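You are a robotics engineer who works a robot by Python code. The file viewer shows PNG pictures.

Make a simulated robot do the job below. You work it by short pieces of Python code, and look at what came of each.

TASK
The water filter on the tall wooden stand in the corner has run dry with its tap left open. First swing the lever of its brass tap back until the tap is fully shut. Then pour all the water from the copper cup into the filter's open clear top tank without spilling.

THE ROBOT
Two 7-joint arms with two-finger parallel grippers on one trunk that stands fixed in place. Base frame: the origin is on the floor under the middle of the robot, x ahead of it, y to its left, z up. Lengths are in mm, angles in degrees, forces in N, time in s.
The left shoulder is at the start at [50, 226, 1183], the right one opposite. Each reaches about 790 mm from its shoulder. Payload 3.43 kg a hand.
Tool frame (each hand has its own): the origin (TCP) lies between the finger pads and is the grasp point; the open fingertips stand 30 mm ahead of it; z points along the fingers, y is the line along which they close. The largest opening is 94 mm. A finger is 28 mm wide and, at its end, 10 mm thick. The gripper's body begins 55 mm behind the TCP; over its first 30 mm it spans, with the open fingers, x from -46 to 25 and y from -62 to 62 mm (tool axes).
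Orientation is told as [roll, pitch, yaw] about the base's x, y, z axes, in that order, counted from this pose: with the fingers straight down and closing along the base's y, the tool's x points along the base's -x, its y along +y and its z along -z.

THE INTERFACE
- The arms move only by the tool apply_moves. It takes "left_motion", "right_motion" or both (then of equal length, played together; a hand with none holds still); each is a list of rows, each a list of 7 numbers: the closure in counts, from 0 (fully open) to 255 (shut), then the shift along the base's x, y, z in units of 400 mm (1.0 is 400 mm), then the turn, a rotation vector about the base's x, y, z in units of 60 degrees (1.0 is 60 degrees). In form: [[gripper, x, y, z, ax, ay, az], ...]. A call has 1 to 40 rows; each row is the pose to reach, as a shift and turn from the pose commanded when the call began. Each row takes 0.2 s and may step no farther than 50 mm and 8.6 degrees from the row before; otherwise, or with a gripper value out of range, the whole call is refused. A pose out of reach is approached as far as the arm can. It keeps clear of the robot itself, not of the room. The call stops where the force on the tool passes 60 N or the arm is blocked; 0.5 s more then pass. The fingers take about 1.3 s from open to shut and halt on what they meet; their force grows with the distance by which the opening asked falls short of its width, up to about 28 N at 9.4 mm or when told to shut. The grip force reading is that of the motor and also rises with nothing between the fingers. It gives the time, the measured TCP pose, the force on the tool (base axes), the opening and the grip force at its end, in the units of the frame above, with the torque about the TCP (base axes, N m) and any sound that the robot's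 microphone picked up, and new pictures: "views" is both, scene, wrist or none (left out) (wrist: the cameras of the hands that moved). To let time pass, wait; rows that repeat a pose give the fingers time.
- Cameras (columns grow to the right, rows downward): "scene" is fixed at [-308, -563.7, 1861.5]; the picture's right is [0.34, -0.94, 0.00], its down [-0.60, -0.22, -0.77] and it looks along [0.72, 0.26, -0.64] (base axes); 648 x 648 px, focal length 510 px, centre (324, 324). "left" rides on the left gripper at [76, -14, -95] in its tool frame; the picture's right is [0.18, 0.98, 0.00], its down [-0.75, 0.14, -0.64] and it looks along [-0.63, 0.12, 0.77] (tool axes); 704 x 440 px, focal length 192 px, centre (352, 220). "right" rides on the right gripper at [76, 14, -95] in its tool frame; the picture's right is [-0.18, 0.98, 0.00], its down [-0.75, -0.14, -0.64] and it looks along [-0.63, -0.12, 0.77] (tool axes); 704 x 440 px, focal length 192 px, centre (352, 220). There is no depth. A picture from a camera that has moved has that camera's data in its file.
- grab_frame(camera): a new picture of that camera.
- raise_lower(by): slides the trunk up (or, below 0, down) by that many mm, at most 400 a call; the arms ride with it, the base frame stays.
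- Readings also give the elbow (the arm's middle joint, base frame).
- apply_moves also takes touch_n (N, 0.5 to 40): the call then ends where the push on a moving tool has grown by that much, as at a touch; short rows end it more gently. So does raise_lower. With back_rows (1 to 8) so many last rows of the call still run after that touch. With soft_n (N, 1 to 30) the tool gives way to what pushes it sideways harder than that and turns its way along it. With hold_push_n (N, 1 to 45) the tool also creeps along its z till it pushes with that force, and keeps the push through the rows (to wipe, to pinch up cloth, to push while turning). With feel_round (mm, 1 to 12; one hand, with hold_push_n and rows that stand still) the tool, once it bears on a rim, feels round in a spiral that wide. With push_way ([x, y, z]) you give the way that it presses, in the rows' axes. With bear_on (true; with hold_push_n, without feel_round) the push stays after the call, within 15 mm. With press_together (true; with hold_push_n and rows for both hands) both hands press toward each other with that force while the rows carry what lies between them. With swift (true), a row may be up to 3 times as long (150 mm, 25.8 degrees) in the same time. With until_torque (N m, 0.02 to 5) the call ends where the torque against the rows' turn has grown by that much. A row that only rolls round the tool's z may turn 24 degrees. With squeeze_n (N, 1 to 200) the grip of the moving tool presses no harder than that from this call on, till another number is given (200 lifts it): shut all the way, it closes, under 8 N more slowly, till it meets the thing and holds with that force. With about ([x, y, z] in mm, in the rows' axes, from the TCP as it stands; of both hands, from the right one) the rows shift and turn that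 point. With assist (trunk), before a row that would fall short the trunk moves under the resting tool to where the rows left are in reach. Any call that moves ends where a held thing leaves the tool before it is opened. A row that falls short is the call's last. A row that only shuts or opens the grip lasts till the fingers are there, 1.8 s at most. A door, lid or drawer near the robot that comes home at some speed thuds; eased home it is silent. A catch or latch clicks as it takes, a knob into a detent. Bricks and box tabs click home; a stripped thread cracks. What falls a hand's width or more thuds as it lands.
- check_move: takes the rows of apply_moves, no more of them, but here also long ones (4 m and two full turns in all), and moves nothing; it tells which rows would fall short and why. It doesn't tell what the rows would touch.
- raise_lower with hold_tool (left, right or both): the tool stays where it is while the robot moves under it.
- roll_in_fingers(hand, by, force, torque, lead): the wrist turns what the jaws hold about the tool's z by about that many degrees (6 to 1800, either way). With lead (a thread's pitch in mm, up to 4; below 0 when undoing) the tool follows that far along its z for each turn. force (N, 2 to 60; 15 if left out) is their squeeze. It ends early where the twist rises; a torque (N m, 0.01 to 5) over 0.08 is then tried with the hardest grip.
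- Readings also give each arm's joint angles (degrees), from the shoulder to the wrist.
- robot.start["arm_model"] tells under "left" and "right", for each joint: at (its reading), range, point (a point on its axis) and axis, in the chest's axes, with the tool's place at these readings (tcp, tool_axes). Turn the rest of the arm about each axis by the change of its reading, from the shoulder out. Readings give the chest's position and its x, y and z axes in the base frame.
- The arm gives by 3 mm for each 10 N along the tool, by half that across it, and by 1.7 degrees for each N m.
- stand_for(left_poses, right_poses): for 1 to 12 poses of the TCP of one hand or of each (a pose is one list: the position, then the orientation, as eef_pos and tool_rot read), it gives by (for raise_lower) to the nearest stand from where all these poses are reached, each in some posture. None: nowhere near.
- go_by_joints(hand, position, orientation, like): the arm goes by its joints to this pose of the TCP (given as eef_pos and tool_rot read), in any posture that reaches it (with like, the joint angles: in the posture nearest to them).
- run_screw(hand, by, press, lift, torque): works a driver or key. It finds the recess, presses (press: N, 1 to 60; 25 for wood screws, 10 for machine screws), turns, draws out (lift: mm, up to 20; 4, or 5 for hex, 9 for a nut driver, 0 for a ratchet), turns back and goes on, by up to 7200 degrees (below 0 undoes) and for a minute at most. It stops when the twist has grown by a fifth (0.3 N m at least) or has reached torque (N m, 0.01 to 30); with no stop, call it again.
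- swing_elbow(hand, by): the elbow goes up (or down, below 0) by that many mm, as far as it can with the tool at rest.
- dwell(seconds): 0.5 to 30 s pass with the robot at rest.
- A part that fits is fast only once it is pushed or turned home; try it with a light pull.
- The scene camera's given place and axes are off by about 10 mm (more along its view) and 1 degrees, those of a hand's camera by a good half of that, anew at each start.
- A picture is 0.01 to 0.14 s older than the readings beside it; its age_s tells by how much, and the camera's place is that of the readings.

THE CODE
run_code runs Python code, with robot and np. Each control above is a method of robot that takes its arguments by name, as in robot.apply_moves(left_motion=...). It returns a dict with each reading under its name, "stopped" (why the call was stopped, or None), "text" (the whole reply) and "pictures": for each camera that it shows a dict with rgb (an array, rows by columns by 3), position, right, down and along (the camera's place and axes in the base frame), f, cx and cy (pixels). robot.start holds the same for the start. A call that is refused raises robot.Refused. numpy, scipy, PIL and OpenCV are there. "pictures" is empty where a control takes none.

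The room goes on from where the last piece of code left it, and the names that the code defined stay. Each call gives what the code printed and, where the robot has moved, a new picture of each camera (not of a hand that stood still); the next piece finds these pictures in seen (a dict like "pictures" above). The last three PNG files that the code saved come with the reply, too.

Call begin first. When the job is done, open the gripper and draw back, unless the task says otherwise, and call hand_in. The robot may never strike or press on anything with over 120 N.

Request:
begin()

```text
The code runs in /workdir/runs/start0.
time: 0.0
left_eef_pos: [381.1, 224.7, 1409.9]
left_tool_rot: [0.0, 0.0, 0.0]
left_wrist_force: [0.3, -0.5, 1.0]
left_torque: [-0.01, -0.01, -0.01]
left_width: 94.0
left_gripper_force: 0.0
left_joint angles: [165.3, 19.8, -142.3, 62.1, -27.2, 115.2, -157.3]
left_elbow: [143.6, 318.1, 1456.5]
right_eef_pos: [379.9, -225.4, 1411.4]
right_tool_rot: [-0.1, 0.0, 0.0]
right_wrist_force: [-0.4, 0.9, 0.1]
right_torque: [0.01, 0.0, 0.0]
right_width: 94.0
right_gripper_force: 0.1
right_joint angles: [165.3, 19.9, -142.2, 62.1, -27.4, 115.2, -157.2]
right_elbow: [138.7, -317.2, 1459.6]
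trunk travel left (down, up): [-210.0, 57.0]
chest position: [0.3, -1.1, 1182.0]
chest axes: [[1.0, 0.0, 0.0], [0.0, 1.0, 0.0], [0.0, 0.0, 1.0]]
at 0 s; pictures: scene, right, left
```

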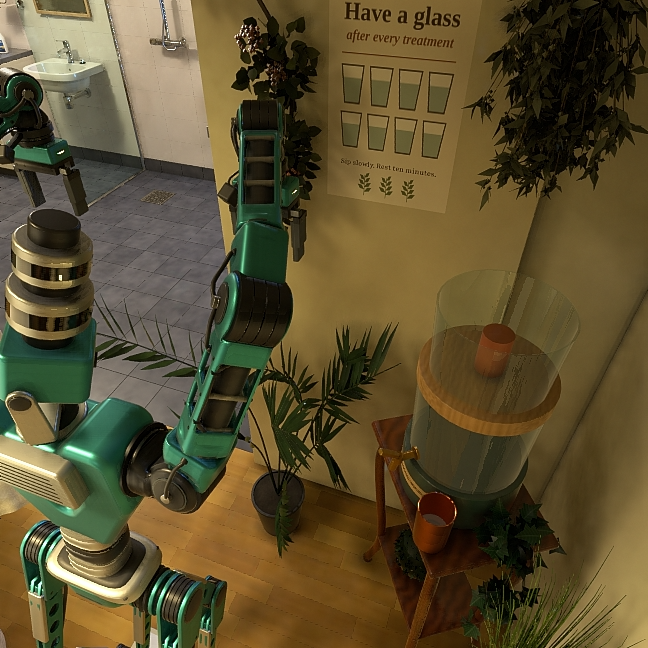

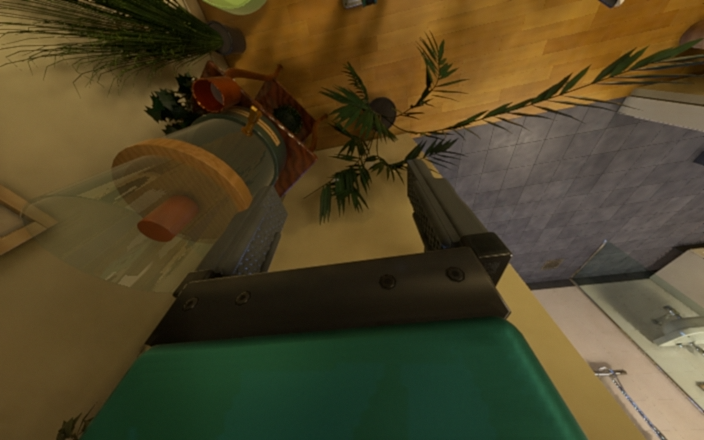

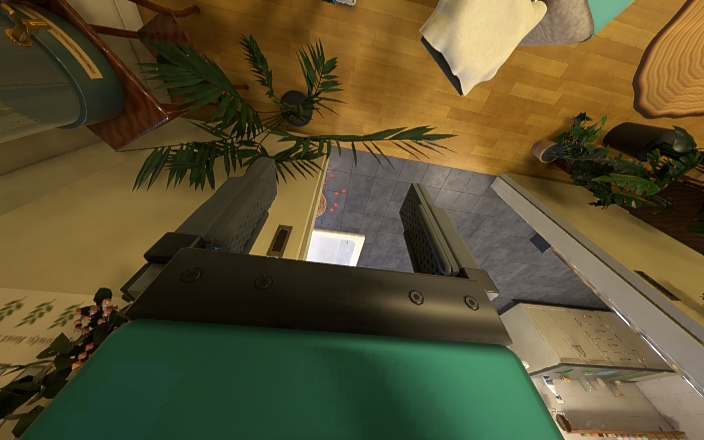

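```python
import json
from PIL import Image
print(robot.start.keys())
print(json.dumps(robot.start['arm_model'],default=lambda o:np.array(o).tolist()))
for k,p in robot.start['pictures'].items():
    print(k,{a:b for a,b in p.items() if a!='rgb'})
def crop(p,box,s,name):
    im=Image.fromarray(p['rgb'] if isinstance(p,dict) else p).crop(box)
    im=im.resize((int(im.width*s),int(im.height*s)),Image.LANCZOS); im.save(name)
P0=robot.start['pictures']
crop(P0['scene'],(350,250,610,648),3,'a.png')
crop(P0['right'],(100,40,340,300),4,'b.png')
crop(P0['left'],(0,0,200,160),5,'c.png')
```

```text
dict_keys(['stopped', 'text', 'time', 'left_eef_pos', 'left_tool_rot', 'left_wrist_force', 'left_torque', 'left_width', 'left_gripper_force', 'left_joint angles', 'left_elbow', 'right_eef_pos', 'right_tool_rot', 'right_wrist_force', 'right_torque', 'right_width', 'right_gripper_force', 'right_joint angles', 'right_elbow', 'trunk travel left (down, up)', 'chest position', 'chest axes', 'pictures', 'arm_model'])
{"left": {"at": [165.3, 19.79, -142.34, 62.07, -27.24, 115.16, -157.29], "range": [[-66.0, 170.0], [-23.0, 147.0], [-147.0, 147.0], [2.0, 144.0], [-164.0, 164.0], [-115.0, 115.0], [-172.0, 172.0]], "point": [[50.0, 161.2, 0.0], [50.0, 225.6, 0.0], [71.8, 256.5, 83.0], [138.9, 317.0, 276.5], [214.0, 295.5, 332.6], [380.9, 225.7, 417.7], [380.9, 225.6, 362.7]], "axis": [[0.0, -1.0, 0.0], [-0.9673, 0.0, 0.2537], [-0.2387, -0.3386, -0.9102], [0.5229, 0.7449, -0.4143], [-0.8348, 0.3493, -0.4256], [0.386, 0.9225, -0.0001], [-0.0005, 0.0003, 1.0]], "slides": [false, false, false, false, false, false, false], "tcp": [381.0, 225.6, 227.7], "tool_axes": [[-1.0, -0.0001, -0.0005], [-0.0001, 1.0, -0.0003], [0.0005, -0.0003, -1.0]]}, "right": {"at": [165.26, 19.88, -142.18, 62.14, -27.36, 115.16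, -157.18], "range": [[-66.0, 170.0], [-23.0, 147.0], [-147.0, 147.0], [2.0, 144.0], [-164.0, 164.0], [-115.0, 115.0], [-172.0, 172.0]], "point": [[50.0, -161.2, 0.0], [50.0, -225.6, 0.0], [71.8, -256.6, 82.9], [139.1, -317.4, 276.3], [214.1, -295.8, 332.4], [380.9, -225.7, 417.5], [380.9, -225.6, 362.5]], "axis": [[0.0, -1.0, 0.0], [0.9671, 0.0, -0.2545], [0.2393, -0.3401, 0.9094], [-0.5246, 0.7429, 0.4159], [0.8342, 0.3509, 0.4255], [-0.3877, 0.9218, 0.0], [0.0004, 0.0002, -1.0]], "slides": [false, false, false, false, false, false, false], "tcp": [381.0, -225.6, 227.5], "tool_axes": [[-1.0, 0.0001, -0.0004], [0.0001, 1.0, 0.0002], [0.0004, 0.0002, -1.0]]}}
scene {'position': array([-308. , -563.7, 1861.5]), 'right': array([ 0.3369, -0.9415,  0.    ]), 'down': array([-0.6038, -0.2161, -0.7673]), 'along': array([ 0.7224,  0.2585, -0.6413]), 'f': 510.3, 'cx': 324.0, 'cy': 324.0, 'age_s': 0.026}
right {'position': array([ 304.8, -211.8, 1504.4]), 'right': array([1.854e-01, 9.827e-01, 1.000e-04]), 'down': array([ 0.753 , -0.1421,  0.6425]), 'along': array([ 0.6314, -0.119 , -0.7662]), 'f': 192.5, 'cx': 352.0, 'cy': 220.0, 'age_s': 0.029}
left {'position': array([ 305.8,  211.8, 1505.7]), 'right': array([-1.846e-01,  9.828e-01,  3.000e-04]), 'down': array([0.7536, 0.1414, 0.642 ]), 'along': array([ 0.631 ,  0.1188, -0.7667]), 'f': 192.5, 'cx': 352.0, 'cy': 220.0, 'age_s': 0.038}
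at 0 s; pictures: a.png, b.png, c.png
```

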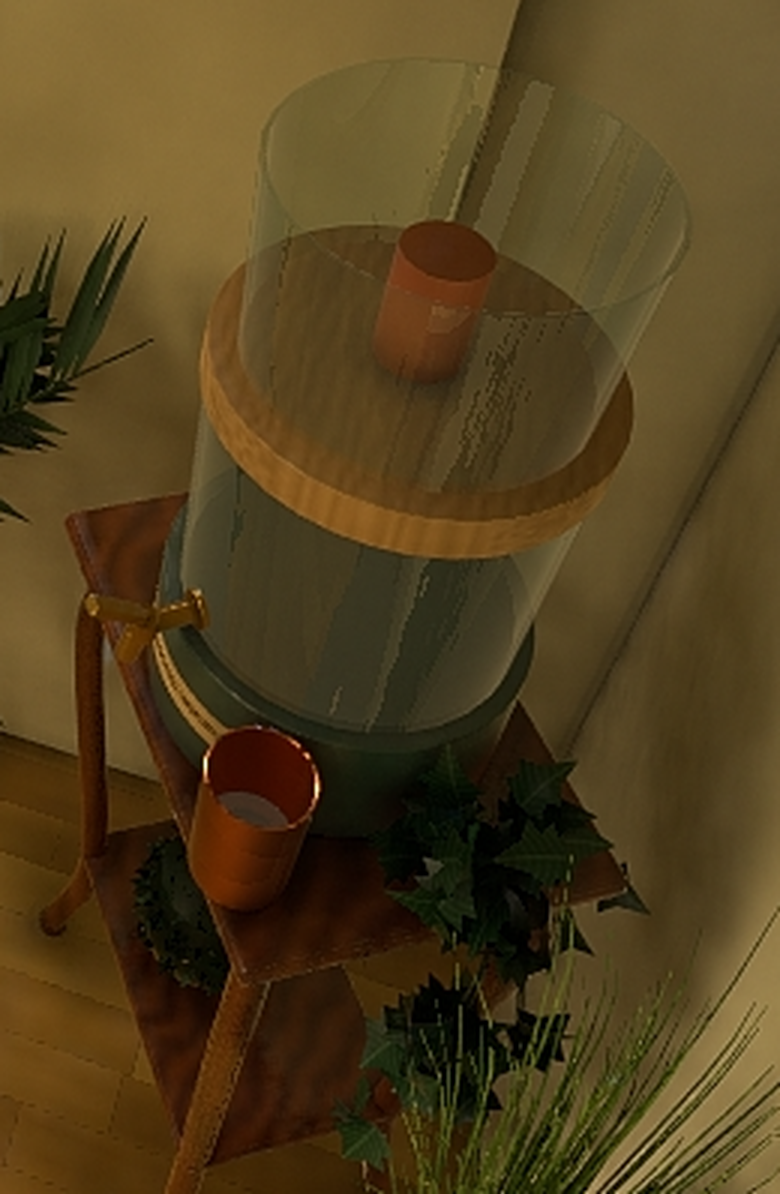

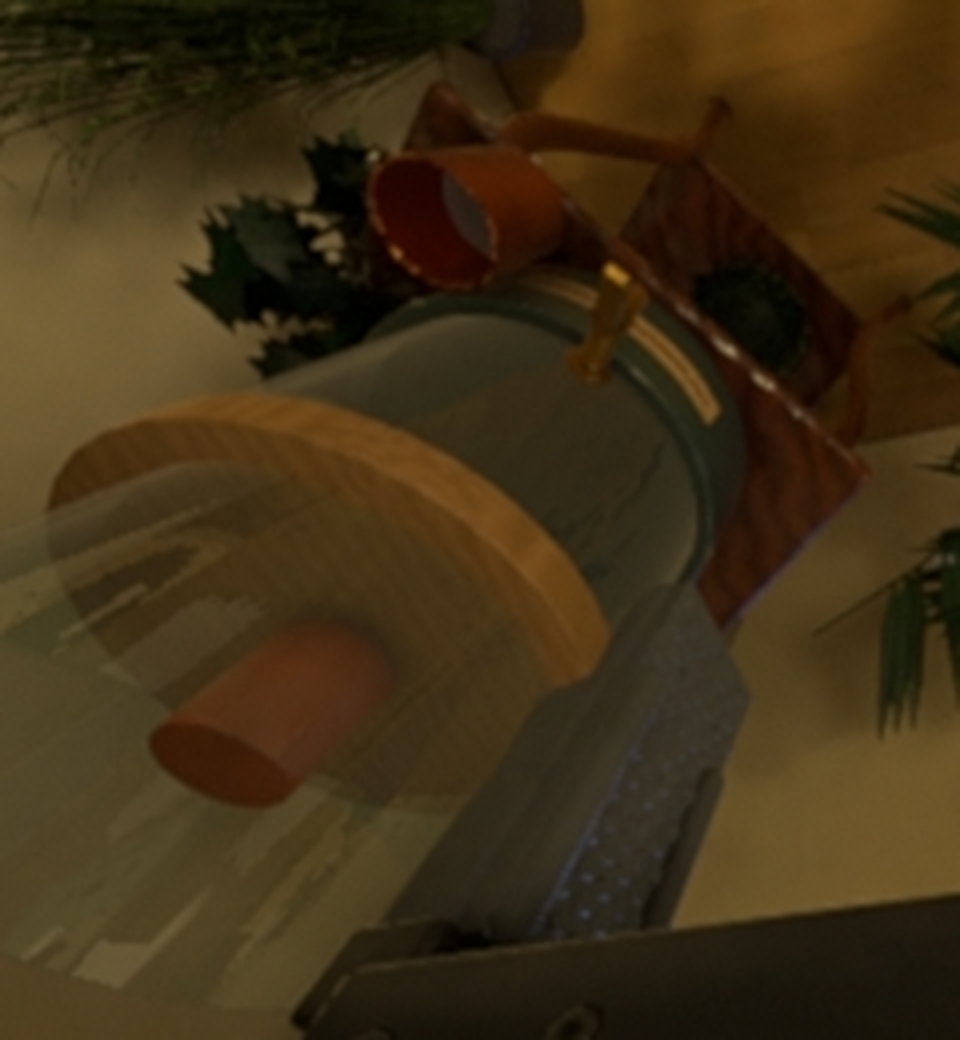

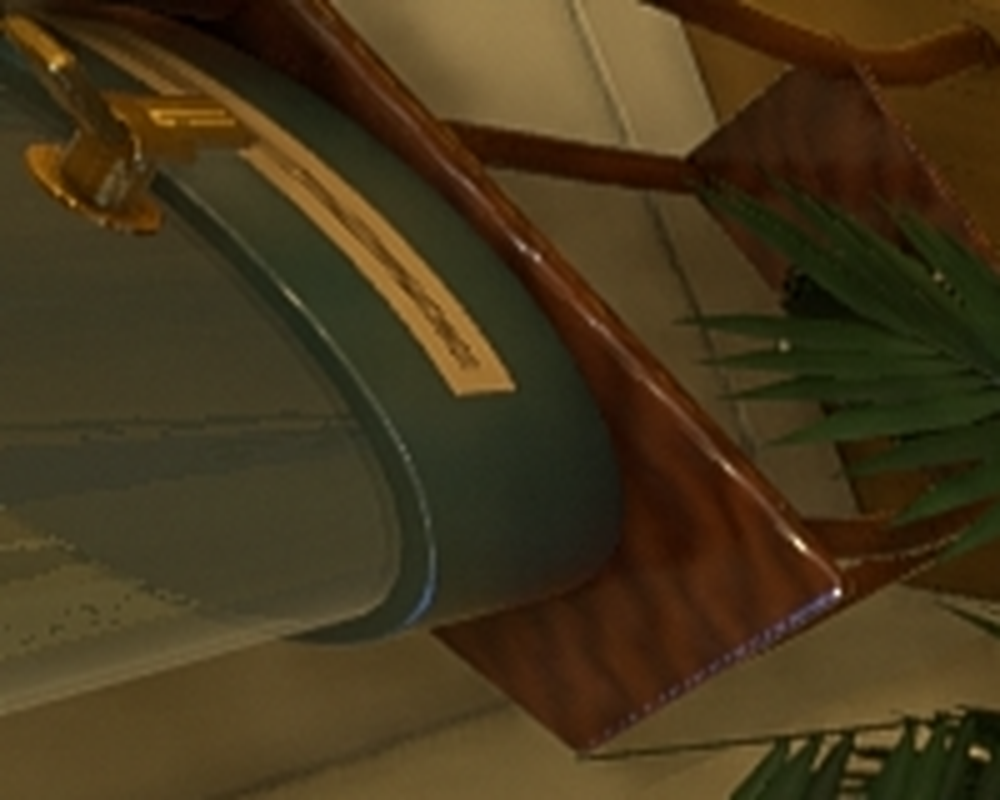

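```python
from scipy.spatial.transform import Rotation as Rot
def ray(p,u,v):
    d=np.array(p['along'])+np.array(p['right'])*(u-p['cx'])/p['f']+np.array(p['down'])*(v-p['cy'])/p['f']
    return np.array(p['position'],float),d/np.linalg.norm(d)
def tri(*obs):
    A=np.zeros((3,3));b=np.zeros(3);R=[]
    for p,u,v in obs:
        o,d=ray(p,u,v);M=np.eye(3)-np.outer(d,d);A+=M;b+=M@o;R.append((o,M))
    x=np.linalg.solve(A,b)
    return x.round(1),[round(float(np.linalg.norm(M@(x-o))),1) for o,M in R]
def proj(p,X):
    d=np.array(X,float)-p['position']
    z=d@p['along']
    return np.stack([p['cx']+p['f']*(d@p['right'])/z,p['cy']+p['f']*(d@p['down'])/z],-1)
def atz(p,u,v,z):
    o,d=ray(p,u,v);return (o+d*(z-o[2])/d[2]).round(1)
S,Rr,L=P0['scene'],P0['right'],P0['left']
print('lever tip',tri((S,380.7,451.7),(Rr,253.75,108),(L,4,5)))
print('flange',tri((S,415.7,452.7),(Rr,247.5,130.5),(L,19,38)))
print('spout',tri((S,392.7,469),(L,49,25)))
print('cup top',tri((S,350+262/3,250+779/3),(Rr,100+433/4,40+220/4)))
print('candle top',tri((S,350+447/3,250+251/3),(Rr,100+220/4,40+765/4)))
print('stand corner far',tri((S,350+68/3,250+518/3),(Rr,100+868/4,40+470/4),(L,838/5,595/5)))
print('stand corner near',tri((S,350+243/3,250+980/3),(Rr,100+440/4,40+85/4)))
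```

```text
lever tip (array([ 350.8, -460. ,  961.4]), [4.3, 7.3, 3.7])
flange (array([ 405.7, -527.6,  917.7]), [3.3, 6.6, 4.2])
spout (array([ 375.2, -483.4,  877.9]), [0.7, 0.7])
cup top (array([ 303.3, -598.1,  895.3]), [5.6, 5.6])
candle top (array([ 483.3, -629.5, 1234.8]), [1.0, 1.0])
stand corner far (array([ 576.8, -393.1,  766.5]), [5.4, 10.2, 6.7])
stand corner near (array([ 228.2, -618.6,  766.2]), [7.9, 7.9])
at 0 s; pictures: none, as the robot has not moved
```

```python
from scipy.optimize import least_squares
from PIL import ImageDraw
R0=np.diag([-1.,1,-1])
def rpy2R(r): return Rot.from_euler('xyz',r,degrees=True).as_matrix()@R0
def R2rpy(R): return Rot.from_matrix(R@R0).as_euler('xyz',degrees=True)
def unit(v): v=np.array(v,float);return v/np.linalg.norm(v)
def Rzx(z,x):
    z=unit(z);x=np.array(x,float);x=unit(x-z*(x@z));return np.column_stack([x,np.cross(z,x),z])
AM=robot.start['arm_model']
def fk(q,hand='right',chest=(0.3,-1.1,1182)):
    m=AM[hand];Rm=np.eye(3);t=np.zeros(3);pts=[]
    for i in range(7):
        p=np.array(m['point'][i]);a=unit(m['axis'][i])
        pts.append(Rm@p+t+chest)
        Ri=Rot.from_rotvec(a*np.radians(q[i]-m['at'][i])).as_matrix()
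        t=Rm@(p-Ri@p)+t;Rm=Rm@Ri
    return Rm@np.array(m['tcp'])+t+chest,Rm@np.array(m['tool_axes']).T,np.array(pts)
def ik(p,R,q0,hand='right',chest=(0.3,-1.1,1182),w=0.02):
    rg=np.array(AM[hand]['range']);q0=np.clip(q0,rg[:,0]+1.5,rg[:,1]-1.5)
    def f(q):
        a,b,_=fk(q,hand,chest)
        return np.r_[a-p,Rot.from_matrix(b@R.T).as_rotvec()*300,w*(q-q0)]
    s=least_squares(f,q0,bounds=(rg[:,0]+1,rg[:,1]-1))
    return s.x,np.linalg.norm(s.fun[:6])
def fitcirc(obs,x0):
    def f(x):
        out=[]
        th=np.linspace(0,2*np.pi,1500)
        C=np.c_[x[0]+x[3]*np.cos(th),x[1]+x[3]*np.sin(th),np.full_like(th,x[2])]
        for p,pts in obs:
            uv=proj(p,C)
            for q in pts: out.append(np.min(np.linalg.norm(uv-q,axis=1)))
        return out
    s=least_squares(f,x0,diff_step=1e-3);return s.x.round(1),np.round(s.fun,1)
a=lambda L:[(350+u/3,250+v/3) for u,v in L]
b=lambda L:[(100+u/4,40+v/4) for u,v in L]
print('rim',fitcirc([(S,a([(261,150),(300,85),(400,58),(520,74),(640,140),(690,225),(650,290),(560,314),(420,295),(300,232)])),(Rr,[(22,213),(40,198),(75,195)])],[483,-629,1330,115]))
print('wood top',fitcirc([(S,a([(202,350),(230,280),(330,226),(633,410),(590,490),(470,524),(330,492),(230,415)])),(Rr,b([(48,500),(100,430),(200,418),(400,500),(540,630)]))],[483,-629,1160,130]))
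print('cup rim',fitcirc([(S,a([(204,770),(222,735),(255,726),(300,745),(321,785),(305,820),(270,831),(222,810)])),(Rr,b([(370,195),(385,162),(420,157),(470,195),(495,250),(470,287),(420,275),(385,240)]))],[303,-598,895,40]))
n=unit([-0.61,0.79,0])
for back in (100,150):
  for pit in (0,20,40):
    z=-n*np.cos(np.radians(pit))+np.array([0,0,-1])*np.sin(np.radians(pit))
    R=Rzx(z,[0,0,1]);p=np.array([351,-460,961])-z*back
    q,e=ik(p,R,[0,30,0,100,0,0,0]);print(back,pit,q.round(),round(e,1),fk(q)[2][[3,5]].round())
```

```text
rim (array([ 488.1, -629.8, 1292.1,  123.9]), array([0.2, 0.8, 0.3, 0.5, 1.7, 0.1, 1.2, 0.3, 0.5, 0.8, 1. , 1.8, 0.4]))
wood top (array([ 482.1, -630.7, 1142.5,  134.3]), array([4.3, 0.9, 1.2, 0.4, 1.3, 2.6, 3.2, 4.1, 1.6, 1.3, 2. , 5.8, 6.2]))
cup rim (array([ 304.9, -598.2,  894.1,   38.7]), array([2.8, 0.9, 0.9, 2.2, 1.8, 0. , 1.7, 2.9, 1.1, 1.8, 3.4, 3.6, 1.4,
       1.7, 2.4, 2.2]))
100 0 [ -37.   10.   -3.  138.  -79.  -62. -101.] 0.0 [[-116. -278.  932.]
 [ 174. -230.  961.]]
100 20 [ -17.   42.  -16.  143.  -41. -103. -105.] 41.6 [[   2. -428.  958.]
 [ 217. -239. 1028.]]
100 40 [-22. 113.   5. 143.  46. -88. -55.] 45.6 [[ 115. -505. 1287.]
 [ 265. -294. 1146.]]
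150 0 [-45.   0.  -9. 140. -93. -59. -97.] 0.0 [[-149. -226.  952.]
 [ 143. -191.  961.]]
150 20 [ -23.    6.  -14.  143.  -68.  -83. -125.] 68.1 [[ -50. -251.  896.]
 [ 207. -183. 1022.]]
150 40 [-22. 126.  16. 143.  65. -87. -52.] 73.5 [[ 137. -471. 1342.]
 [ 276. -259. 1192.]]
at 0 s; pictures: none, as the robot has not moved
```

```python
rg=np.array(AM['right']['range'])
def ikall(p,R,chest,N=25,seed=0):
    rs=np.random.RandomState(seed);out=[]
    for i in range(N):
        q0=rg[:,0]+(rg[:,1]-rg[:,0])*rs.rand(7)
        def f(q):
            a,b,_=fk(q,'right',chest)
            return np.r_[a-p,Rot.from_matrix(b@R.T).as_rotvec()*300,1.0*((q-rg.mean(1))/(rg[:,1]-rg[:,0])*2)**3]
        s=least_squares(f,q0,bounds=(rg[:,0],rg[:,1]),max_nfev=60)
        if np.linalg.norm(s.fun[:6])<1 and not any(np.abs(s.x-o).max()<15 for o in out): out.append(s.x)
    return out
ch=(0.3,-1.1,1237)
def hz(yaw,pit): return np.array([np.cos(np.radians(yaw))*np.cos(np.radians(pit)),np.sin(np.radians(yaw))*np.cos(np.radians(pit)),-np.sin(np.radians(pit))])
for p,yaw,pit in [((280,-470,1020),0,0),((300,-400,1000),-50,0),((304,-598,850),-20,0),((400,-620,1390),-30,0)]:
    print(p,yaw,pit)
    for q in ikall(np.array(p),Rzx(hz(yaw,pit),[0,0,1]),ch,12): print('  ',q.round(),fk(q,'right',ch)[2][3].round())
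print('wall foot',atz(S,345,492,0),atz(S,255,462,0),atz(S,542,505,0))
print('wall edge/floor',tri((S,255,462),(L,330,147)))
print('palm pot',tri((S,278,495),(Rr,381,112),(L,295,107)))
```

```text
(280, -470, 1020) 0 0
   [-27.  -2.  62. 121. -77.  54. -71.] [ -80. -236.  962.]
   [  30.  108. -105.  121.   89.   74.  165.] [   9. -522. 1299.]
   [ -1. 107. -81. 121.  94.  83. 166.] [  54. -523. 1308.]
   [-51.  16.  47. 121. -43.  27. -94.] [-165. -324. 1044.]
   [  46.  110. -117.  121.  -94.  -68.  -14.] [ -17. -519. 1290.]
   [ 10. 107. -89. 121. -87. -80. -14.] [  39. -523. 1305.]
   [149.  69. 121. 121. -80. -94. -13.] [ 107. -517. 1310.]
(300, -400, 1000) -50 0
   [-37.  16.  -1. 134. 105.  62.  84.] [-112. -309.  993.]
   [-37.  21.  -3. 134. -74. -67. -94.] [-106. -334.  999.]
   [-31.  48. -20. 134. -64. -93. -84.] [ -40. -447. 1047.]
   [ 160.  120.  145.  134.  -58. -105.  -78.] [   9. -483. 1078.]
(304, -598, 850) -20 0
   [ -12.    8.   58.   75.  -59.   44. -111.] [  -3. -285.  943.]
   [ 28.   5. 113.  75.  63. -85.  70.] [ 185. -269.  967.]
   [ -25.   19.   38.   75.  -18.   32. -134.] [ -57. -338.  975.]
   [-11.  73. -60.  75. -78. -74.  -6.] [  40. -512. 1131.]
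   [  -2.    3.   73.   75.  -78.   54. -106.] [  46. -262.  935.]
   [ -21.   14.   46.   75.  -35.   35. -123.] [ -41. -316.  961.]
   [161. 109. 131.  75. -81. -71.  -7.] [  27. -509. 1127.]
(400, -620, 1390) -30 0
   [  76.  110.  -51.  108. -135.   39.   52.] [ -34. -517. 1272.]
   [ 77.  18.  51. 108.   1. -91. 134.] [ 330. -335. 1185.]
   [ -15.   74.   63.  108.   43.  -58. -153.] [  42. -523. 1168.]
   [  56.  118.  -41.  108.   41.  -31. -113.] [ -50. -501. 1323.]
   [137.  -1.  96. 108. -39. -68.  72.] [ 258. -240. 1459.]
wall foot [ 811.3 -254.2   -0. ] [818.3 154.2  -0. ] [ 1021.  -1012.8     0. ]
wall edge/floor (array([836.8, 149.5,  -2.3]), [16.8, 16.8])
palm pot (array([575.9, -78.2, 232.6]), [6.2, 11.3, 5.9])
at 0 s; pictures: none, as the robot has not moved
```

```python
r=robot.raise_lower(by=55);print(r['text'])
ch=tuple(r['chest position'])
qn=np.array(r['right_joint angles'])
R=Rzx(hz(0,0),[0,0,1]);print(R2rpy(R))
for p in [(430,-260,1130),(400,-300,1100)]:
  for q in ikall(np.array(p),R,ch,12):
    path=np.array([fk(qn+(q-qn)*s,'right',ch)[0] for s in np.linspace(0,1,11)])
    print(p,q.round(),fk(q,'right',ch)[2][3].round(),path.min(0).round(),path.max(0).round())
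```

```text
time: 1.3
left_eef_pos: [381.7, 226.4, 1464.4]
left_tool_rot: [0.0, 0.0, 0.0]
left_wrist_force: [-0.1, -1.2, 0.7]
left_torque: [0.02, -0.02, 0.02]
left_width: 94.0
left_gripper_force: 0.0
left_joint angles: [165.3, 19.8, -142.4, 62.1, -27.2, 115.1, -157.3]
left_elbow: [140.6, 316.6, 1513.6]
right_eef_pos: [381.7, -224.8, 1464.3]
right_tool_rot: [-0.1, 0.0, 0.0]
right_wrist_force: [-0.8, 0.3, -0.1]
right_torque: [0.01, 0.01, 0.01]
right_width: 94.0
right_gripper_force: 0.1
right_joint angles: [165.2, 19.9, -142.1, 62.1, -27.4, 115.2, -157.2]
right_elbow: [136.7, -316.7, 1516.7]
trunk travel left (down, up): [-265.0, 2.0]
chest position: [-1.0, -0.3, 1237.7]
chest axes: [[1.0, 0.0, -0.0004], [0.0, 1.0, 0.0], [0.0004, 0.0, 1.0]]
solution.py:74: UserWarning: Gimbal lock detected. Setting third angle to zero since it is not possible to uniquely determine all angles.
[180.  90.   0.]
(400, -300, 1100) [ -18.   -2.   22.  144. -146.   40.  -23.] [ -27. -222.  943.] [ 336. -300. 1100.] [ 457.  131. 1465.]
(400, -300, 1100) [  9.  88. -49. 144. 134.  63. 114.] [  66. -529. 1216.] [ 354. -309. 1100.] [ 443. -110. 1465.]
(400, -300, 1100) [-16.  -7.  24. 144.  38. -43. 151.] [ -16. -197.  942.] [ 248. -300. 1100.] [ 467.  153. 1465.]
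(400, -300, 1100) [-32.  56.   4. 144. -35. -40. -99.] [ -25. -477. 1082.] [ 380. -300. 1100.] [ 463.   35. 1465.]
(400, -300, 1100) [ 11.  88. -51. 144. -46. -63. -66.] [  66. -529. 1216.] [ 380. -300. 1080.] [ 504.  -83. 1465.]
at 1 s; pictures: scene, right, left
```

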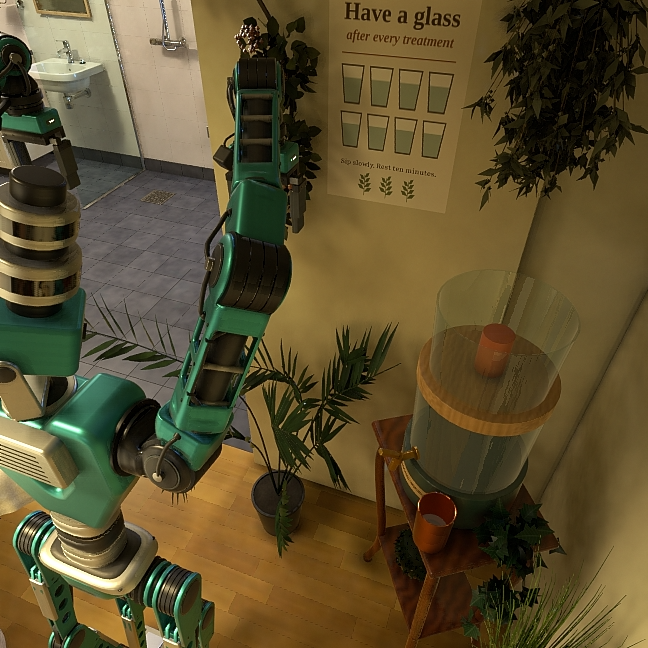

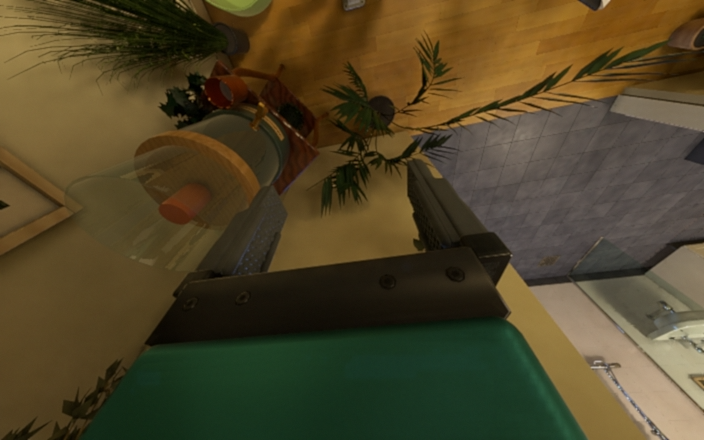

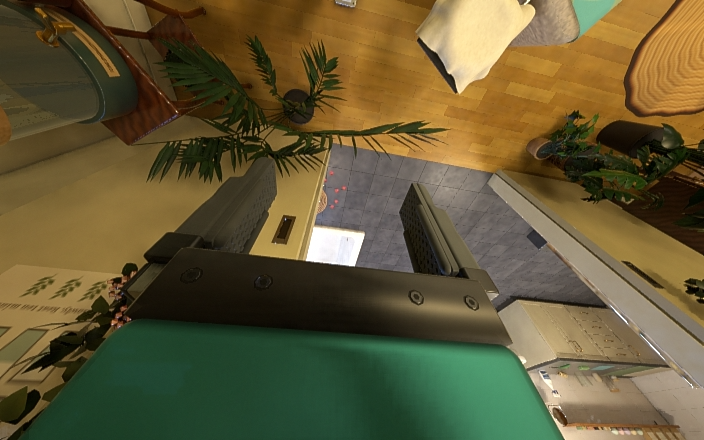

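```python
import warnings;warnings.filterwarnings('ignore')
TC=np.array([486,-630.])
def pathinfo(qa,qb,show=False):
    out=[]
    pa=fk(qa,'right',ch)[0];pb=fk(qb,'right',ch)[0]
    for s in np.linspace(0,1,11):
        p,Rm,pts=fk(qa+(qb-qa)*s,'right',ch)
        dev=np.linalg.norm(np.cross(p-pa,unit(pb-pa)))
        dt=min(np.linalg.norm(x[:2]-TC) for x in [p,pts[3],pts[5],(pts[3]+pts[5])/2])-124
        out.append((dev,dt))
        if show: print(round(s,1),p.round(),Rm[:,2].round(2),pts[3].round(),pts[5].round(),round(dev),round(dt))
    out=np.array(out);return out[:,0].max().round(),out[:,1].min().round()
for p,yaw,pit in [((560,-260,1150),0,0),((520,-300,1050),-10,10),((480,-330,1050),-20,0)]:
  R=Rzx(hz(yaw,pit),[0,0,1])
  for q0 in ([0,20,0,120,-90,-30,-90],[10,60,-30,120,-60,-60,-70],[0,20,0,120,0,-30,-160]):
    q,e=ik(np.array(p),R,np.array(q0,float),'right',ch)
    print(p,q.round(),round(e,1),fk(q,'right',ch)[2][3].round(),pathinfo(qn,q))
```

```text
(560, -260, 1150) [  25.   45.  -27.  120.  -11.  -48. -122.] 0.0 [ 158. -436. 1046.] (np.float64(298.0), np.float64(180.0))
(560, -260, 1150) [  37.   56.  -45.  120.  -15.  -51. -104.] 0.0 [ 170. -471. 1103.] (np.float64(256.0), np.float64(169.0))
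(560, -260, 1150) [  16.   19.   -5.  120.    1.  -45. -162.] 0.0 [ 148. -321.  966.] (np.float64(372.0), np.float64(229.0))
(520, -300, 1050) [   7.   42.  -20.  121.  -19.  -53. -120.] 0.0 [  97. -425. 1012.] (np.float64(330.0), np.float64(189.0))
(520, -300, 1050) [ 22.  58. -42. 121. -21. -59. -99.] 0.0 [ 127. -476. 1082.] (np.float64(280.0), np.float64(171.0))
(520, -300, 1050) [   2.   13.    1.  121.   -9.  -45. -159.] 0.0 [  78. -295.  943.] (np.float64(394.0), np.float64(208.0))
(480, -330, 1050) [  -6.   32.  -11.  124.  -43.  -49. -114.] 0.0 [  41. -383.  977.] (np.float64(381.0), np.float64(176.0))
(480, -330, 1050) [  9.  57. -37. 124. -41. -68. -90.] 0.0 [  93. -473. 1065.] (np.float64(314.0), np.float64(173.0))
(480, -330, 1050) [  -6.   -2.    9.  124.  -23.  -29. -161.] 0.0 [  35. -220.  934.] (np.float64(427.0), np.float64(176.0))
at 1 s; pictures: none, as the robot has not moved
```

```python
def brief(r,h='right'):
    print('t',r['time'],'stopped',r['stopped'],'pos',r[h+'_eef_pos'],'rot',r[h+'_tool_rot'],'F',r[h+'_wrist_force'],'T',r[h+'_torque'],'w',r[h+'_width'],'gf',r[h+'_gripper_force'],'q',r[h+'_joint angles'],'elbow',r[h+'_elbow'],'chest',r['chest position'])
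R=Rzx(hz(0,5),[0,0,1])
try:
    r=robot.go_by_joints(hand='right',position=[560,-260,1150],orientation=R2rpy(R).tolist(),like=[37,56,-45,120,-15,-51,-104]);print(r['text'])
except robot.Refused as e: print(e)
```

```text
time: 5.7
left_eef_pos: [381.2, 226.3, 1464.8]
left_tool_rot: [0.0, 0.0, 0.0]
left_wrist_force: [0.2, -0.3, 0.3]
left_torque: [0.04, 0.0, 0.01]
left_width: 94.0
left_gripper_force: 0.1
left_joint angles: [165.4, 19.9, -142.4, 62.6, -27.2, 114.8, -157.2]
left_elbow: [138.5, 318.1, 1515.5]
right_eef_pos: [559.1, -260.8, 1150.4]
right_tool_rot: [1.0, 85.2, -178.9]
right_wrist_force: [0.2, -0.2, 0.1]
right_torque: [0.02, 0.0, 0.0]
right_width: 94.0
right_gripper_force: 0.0
right_joint angles: [99.1, 62.7, -115.7, 120.7, -10.7, -58.1, -72.7]
right_elbow: [204.0, -488.0, 1255.8]
trunk travel left (down, up): [-265.0, 2.0]
chest position: [-0.2, 1.0, 1238.8]
chest axes: [[1.0, 0.0, 0.0], [0.0, 1.0, 0.0], [0.0, 0.0, 1.0]]
at 6 s; pictures: scene, right
```

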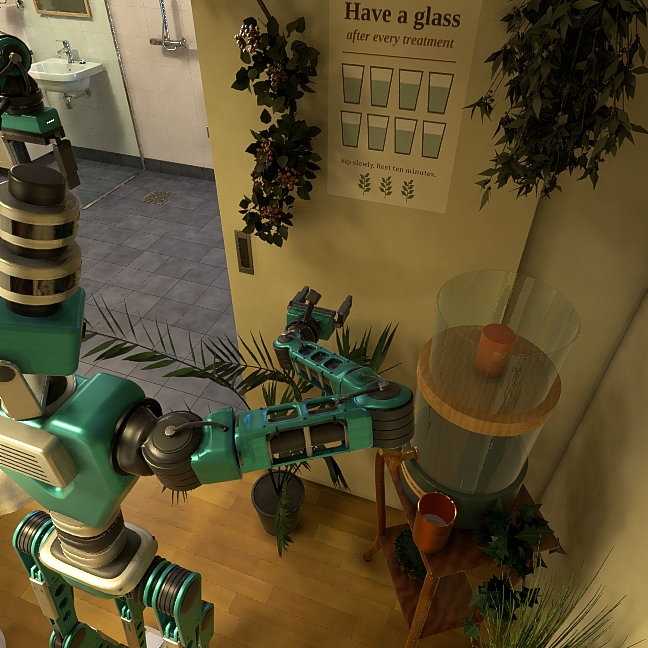

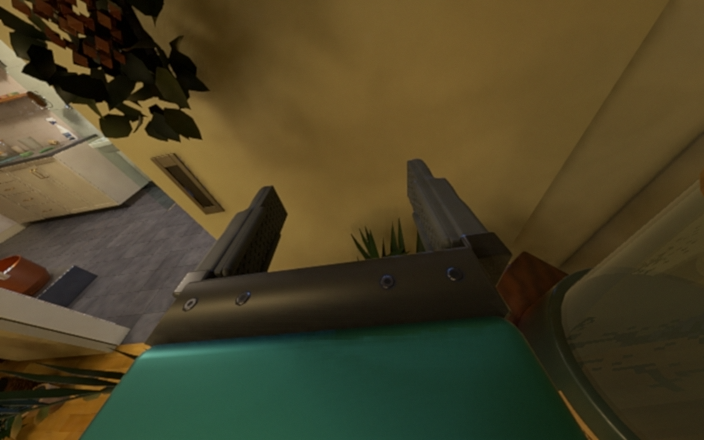

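```python
st={}
def sync(r):
    st['r']=r;st['p']=np.array(r['right_eef_pos'],float);st['R']=rpy2R(r['right_tool_rot'])
st['g']=0
def mkrows(way,step=30,astep=6,g=None):
    # way: list of (p,R) goals ; rows relative to commanded pose
    g=st['g'] if g is None else g
    p0,Ra=st['p'],st['R'];pa,Rb=p0,Ra;rows=[]
    for p,R in way:
        p=np.array(p,float);R=Rb if R is None else R
        rv=Rot.from_matrix(R@Rb.T).as_rotvec()
        N=max(1,int(np.ceil(max(np.linalg.norm(p-pa)/step,np.degrees(np.linalg.norm(rv))/astep)-1e-6)))
        for i in range(1,N+1):
            s=i/N;Ri=Rot.from_rotvec(rv*s).as_matrix()@Rb
            rows.append([g,*((pa+(p-pa)*s-p0)/400),*(Rot.from_matrix(Ri@Ra.T).as_rotvec(degrees=True)/60)])
        pa,Rb=p,R
    return [[float(x) for x in r] for r in rows],pa,Rb
def go(way,step=30,astep=6,g=None,hold=0,**kw):
    rows,p,R=mkrows(way,step,astep,g)
    rows+= [rows[-1]]*hold
    r=robot.apply_moves(right_motion=rows,**kw)
    if g is not None: st['g']=g
    st['r']=r
    err=np.linalg.norm(np.array(r['right_eef_pos'])-p)
    if r['stopped'] or err>6: sync(r);print('NOTE err',round(err,1));print(r['text'])
    else: st['p'],st['R']=p,R;brief(r)
    return r
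def chk(way,step=30,astep=6):
    rows,_,_=mkrows(way,step,astep);print(robot.check_move(right_motion=rows)['text'])
r=robot.swing_elbow(hand='right',by=-200);brief(r);sync(r)
chk([((420,-330,1080),Rzx(hz(-35,5),[0,0,1])),((300,-400,1020),Rzx(hz(-45,0),[0,0,1]))])
```

```text
t 8.0 stopped None pos [559.0, -260.6, 1150.0] rot [2.0, 85.1, -177.9] F [-0.6, 0.6, 0.8] T [0.0, -0.02, 0.0] w 94.0 gf 0.1 q [28.3, 47.6, -28.6, 120.8, -3.1, -52.5, -124.6] elbow [165.7, -443.9, 1058.0] chest [-0.8, 0.2, 1237.0]
every row is in reach
at 8 s; pictures: scene
```

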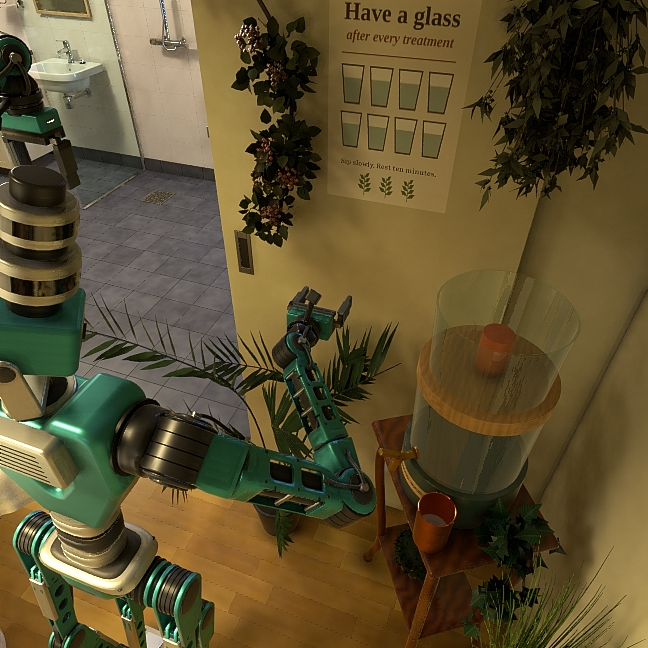

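```python
r=go([((420,-330,1080),Rzx(hz(-35,5),[0,0,1])),((310,-395,1010),Rzx(hz(-50,0),[0,0,1]))],views='both')
V=[r['pictures']['right']]
crop(V[-1],(220,60,520,280),4,'a.png')
```

```text
t 10.8 stopped None pos [310.0, -394.0, 1009.4] rot [-87.0, 89.7, 42.9] F [-0.4, 0.8, 0.8] T [-0.01, 0.05, -0.02] w 94.0 gf 0.0 q [-27.1, 47.8, -21.2, 134.9, -63.0, -94.1, -87.0] elbow [-30.1, -443.5, 1042.0] chest [0.2, -0.0, 1236.4]
at 11 s; pictures: scene, right, a.png
```

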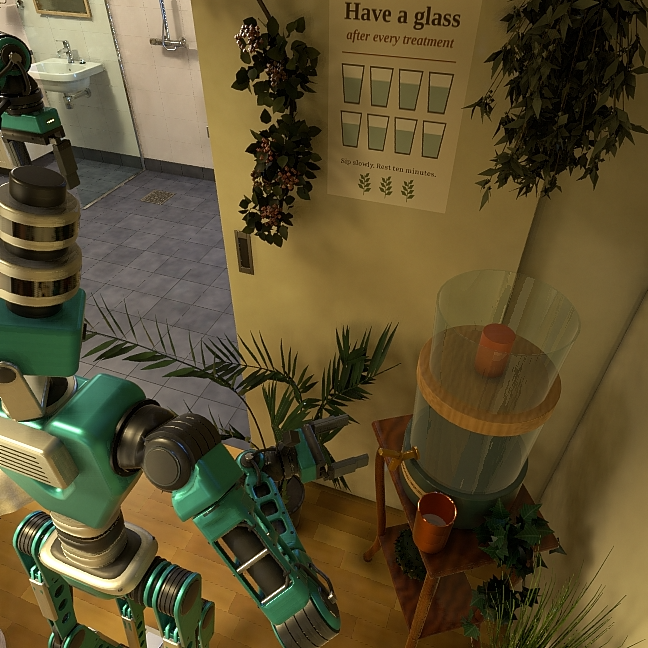

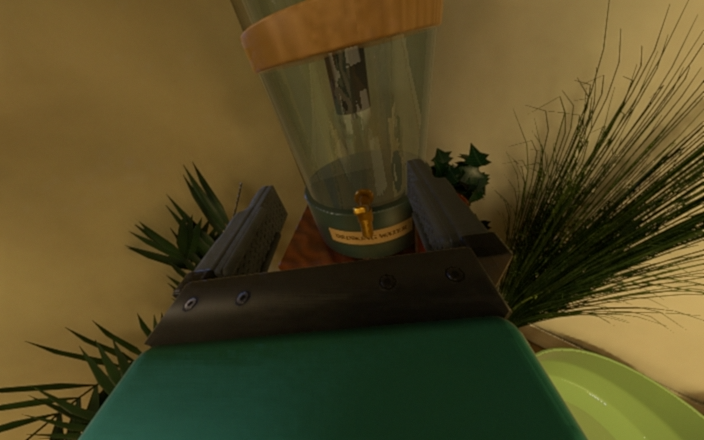

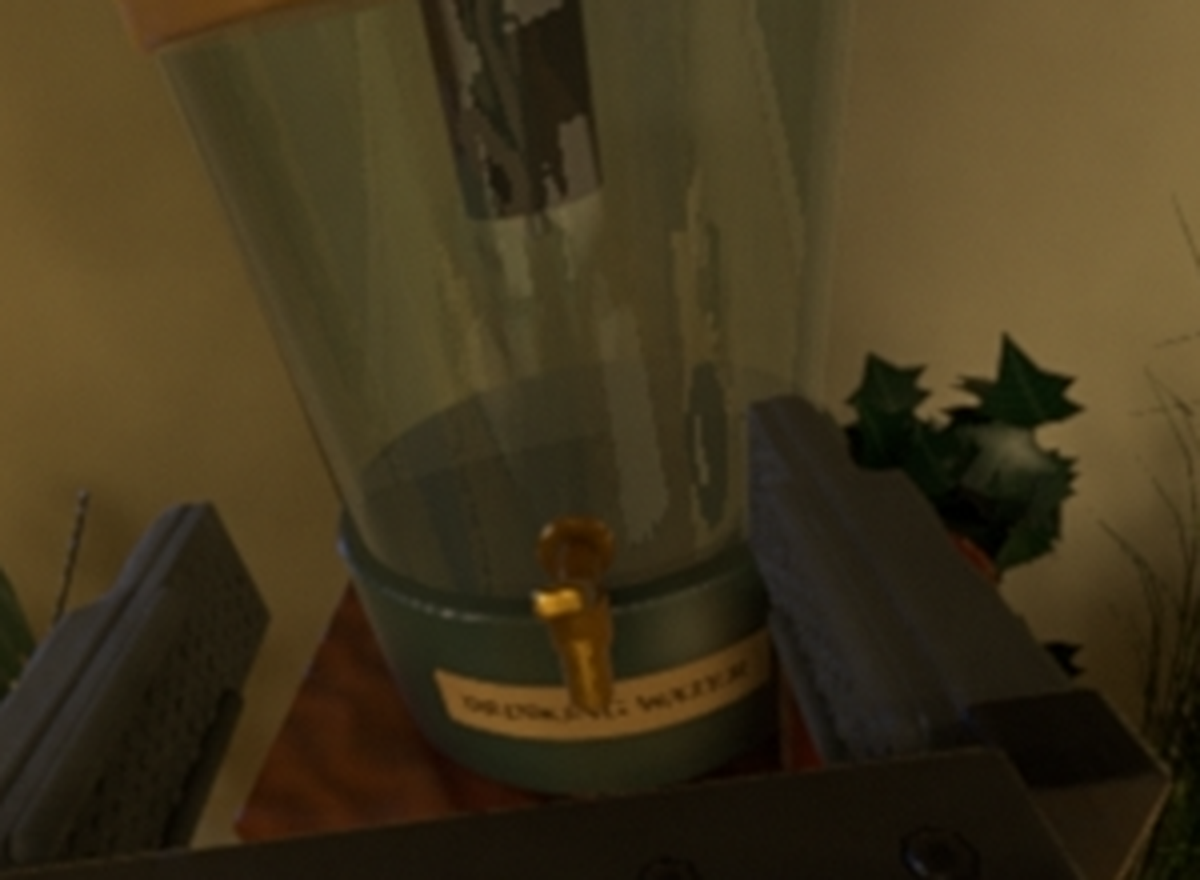

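```python
r=go([((275,-430,1010),Rzx(hz(-25,0),[0,0,1])),((280,-485,985),Rzx(hz(5,0),[0,0,1]))],views='both')
V.append(r['pictures']['right'])
crop(V[-1],(270,120,430,260),7,'a.png')
```

```text
t 13.4 stopped None pos [281.1, -484.1, 985.4] rot [-42.9, 89.5, 142.2] F [0.1, -0.4, 0.6] T [0.0, 0.03, 0.01] w 94.0 gf 0.1 q [-49.2, 107.8, -44.1, 109.9, -83.1, -95.2, -7.3] elbow [118.5, -518.0, 1282.5] chest [-0.4, 0.8, 1238.1]
at 13 s; pictures: scene, right, a.png
```

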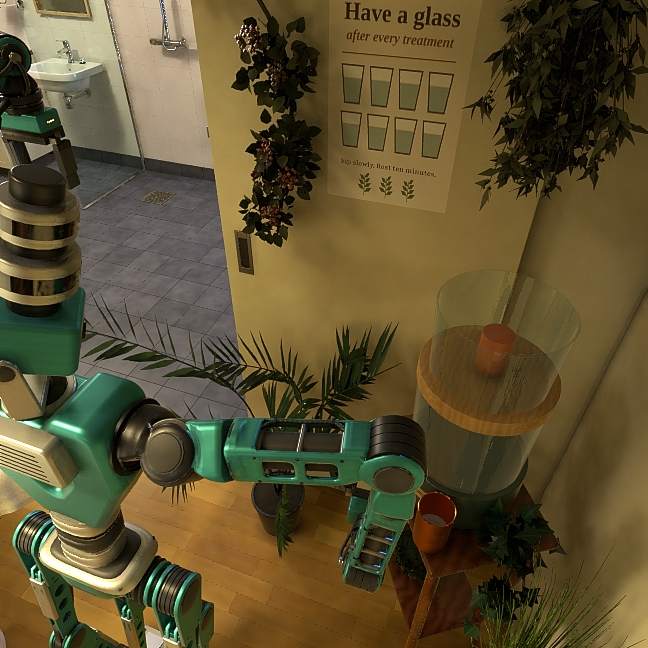

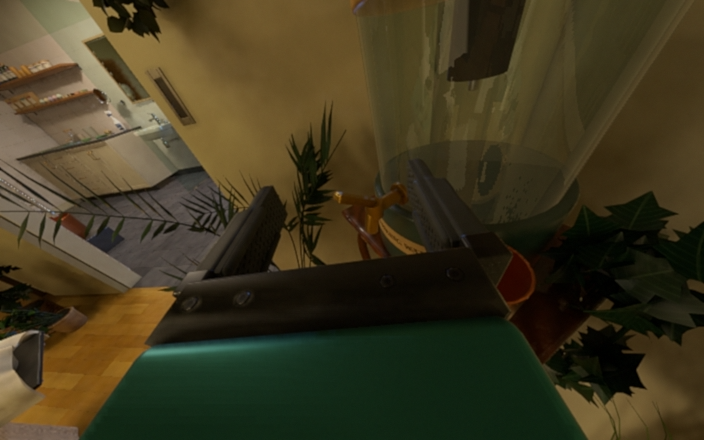

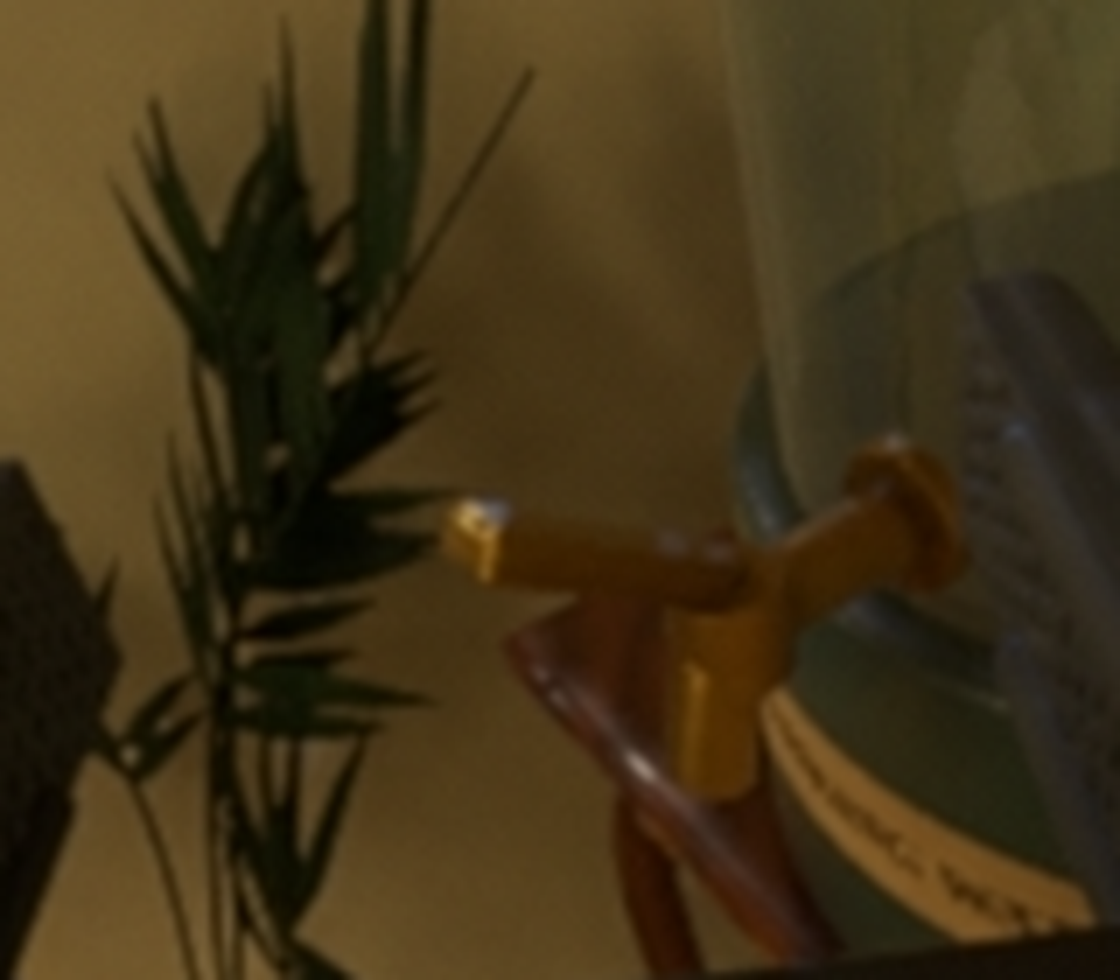

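```python
A=lambda u,v:(V[0],220+u/4,60+v/4)
B=lambda u,v:(V[1],270+u/7,120+v/7)
print('tip',tri(A(558,601),B(475,535)), tri(A(558,601),B(475,535),(S,380.7,451.7),(Rr,253.75,108),(L,4,5)))
print('flange',tri(A(577,552),B(905,517)))
print('spout end',tri(A(591,698),B(718,778)))
tip=tri(A(558,601),B(475,535))[0];fl=tri(A(577,552),B(905,517))[0]
d=unit(np.r_[(tip-fl)[:2],0]);print(d,np.degrees(np.arctan2(d[1],d[0])))
t=np.cross([0,0,1],d)
def onplane(p,u,v,X,N):
    o,dd=ray(p,u,v);return o+dd*((X-o)@N)/(dd@N)
for nm,uv in [('tip',(475,535)),('pivot',(725,572)),('spout',(718,778)),('body',(740,640)),('fl',(905,517))]:
    X=onplane(*B(*uv),fl,t);print(nm,X.round(1),((X-fl)@d).round(1))
def rect(p,X,ex,ey,hw,hh,s):
    import cv2
    xs=np.arange(-hw,hw,1/s);ys=np.arange(-hh,hh,1/s)
    G=np.array(X)+xs[None,:,None]*np.array(ex)-ys[:,None,None]*np.array(ey)
    uv=proj(p,G).astype(np.float32)-0.5
    return cv2.remap(p['rgb'],uv[...,0],uv[...,1],cv2.INTER_CUBIC)
Xc=fl+d*50+[0,0,15]
ims=[np.clip(rect(p,Xc,-d,[0,0,1],65,65,4)*1.5,0,255).astype(np.uint8) for p in (V[1],S,L)]
Image.fromarray(np.hstack(ims)).save('a.png')
```

```text
tip (array([ 362.5, -455. ,  950.8]), [2.0, 2.0]) (array([ 353. , -457.8,  958.5]), [9.2, 3.3, 2.5, 10.5, 1.8])
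flange (array([ 416.1, -524.2,  908.9]), [1.7, 1.7])
spout end (array([ 384.1, -483.7,  874.3]), [2.9, 2.9])
[-0.61235752  0.79058097  0.        ] 127.76016260337796
tip [ 362.  -454.3  948.8] 88.4
pivot [ 389.4 -489.7  917.2] 43.6
spout [ 384.  -482.7  870.5] 52.5
body [ 390.  -490.6  900.6] 42.5
fl [ 415.8 -523.8  907.1] 0.5
at 13 s; pictures: a.png
```

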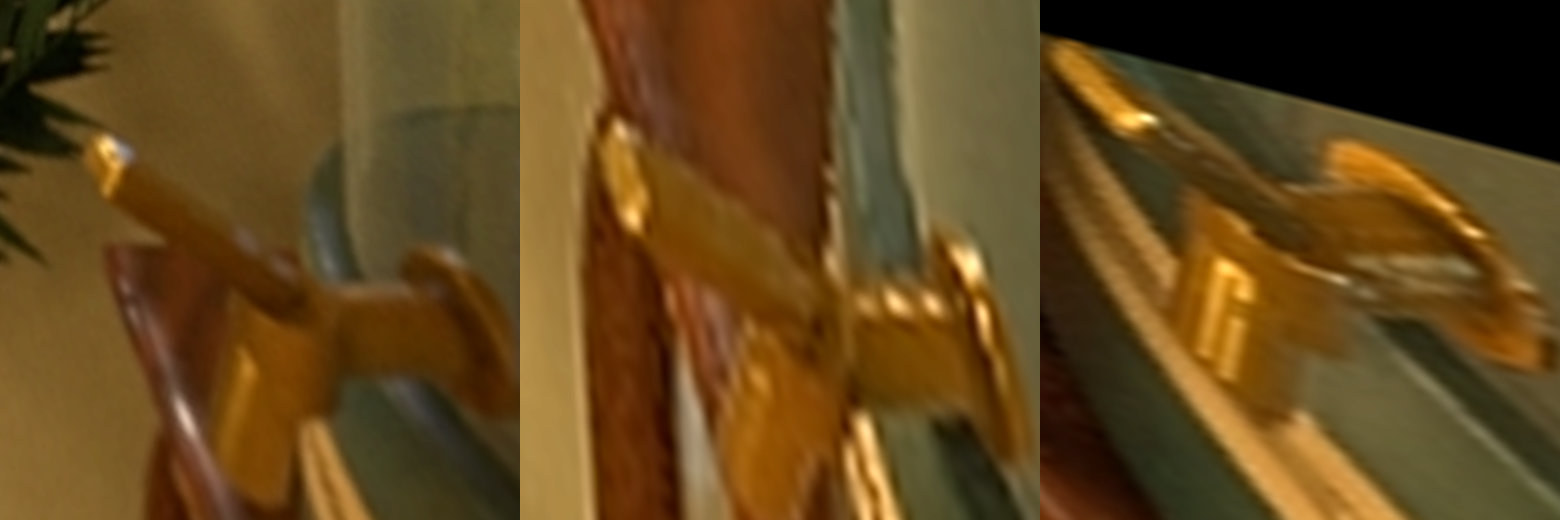

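```python
tip=np.array([362.3,-454.7,950.]);piv=np.array([389.4,-489.7,918.])
Rp=Rzx(-d,[0,0,1])
r=go([((275,-430,1010),Rzx(hz(-25,0),[0,0,1])),(tip+d*75+[0,0,40],Rp)],g=255,views='none')
r=go([(tip+d*55,Rp)],step=15,hold=2,views='both')
V.append(r['pictures']['right'])
crop(V[-1],(270,100,430,260),6,'a.png')
crop(r['pictures']['scene'],(320,400,460,520),7,'b.png')
print(proj(V[-1],tip),proj(V[-1],st['p']-d*30))
```

```text
t 15.9 stopped None pos [317.4, -395.1, 989.8] rot [-58.4, 89.7, 69.2] F [0.1, 0.0, 0.0] T [0.0, 0.05, 0.0] w 0.0 gf 21.5 q [-17.5, 52.4, -32.3, 129.9, -59.4, -102.2, -82.0] elbow [5.8, -458.5, 1044.8] chest [-0.5, -0.0, 1236.9]
t 17.1 stopped None pos [329.3, -410.9, 950.2] rot [-56.3, 89.8, 71.4] F [0.4, 0.0, 0.8] T [0.0, -0.03, -0.03] w 0.0 gf 21.2 q [-18.3, 48.8, -30.2, 120.5, -60.5, -95.5, -76.7] elbow [0.9, -446.4, 1034.8] chest [-0.4, 0.1, 1237.2]
[353.0194684  177.91611918] [353.26309314 193.67938926]
at 17 s; pictures: scene, right, a.png, b.png
```

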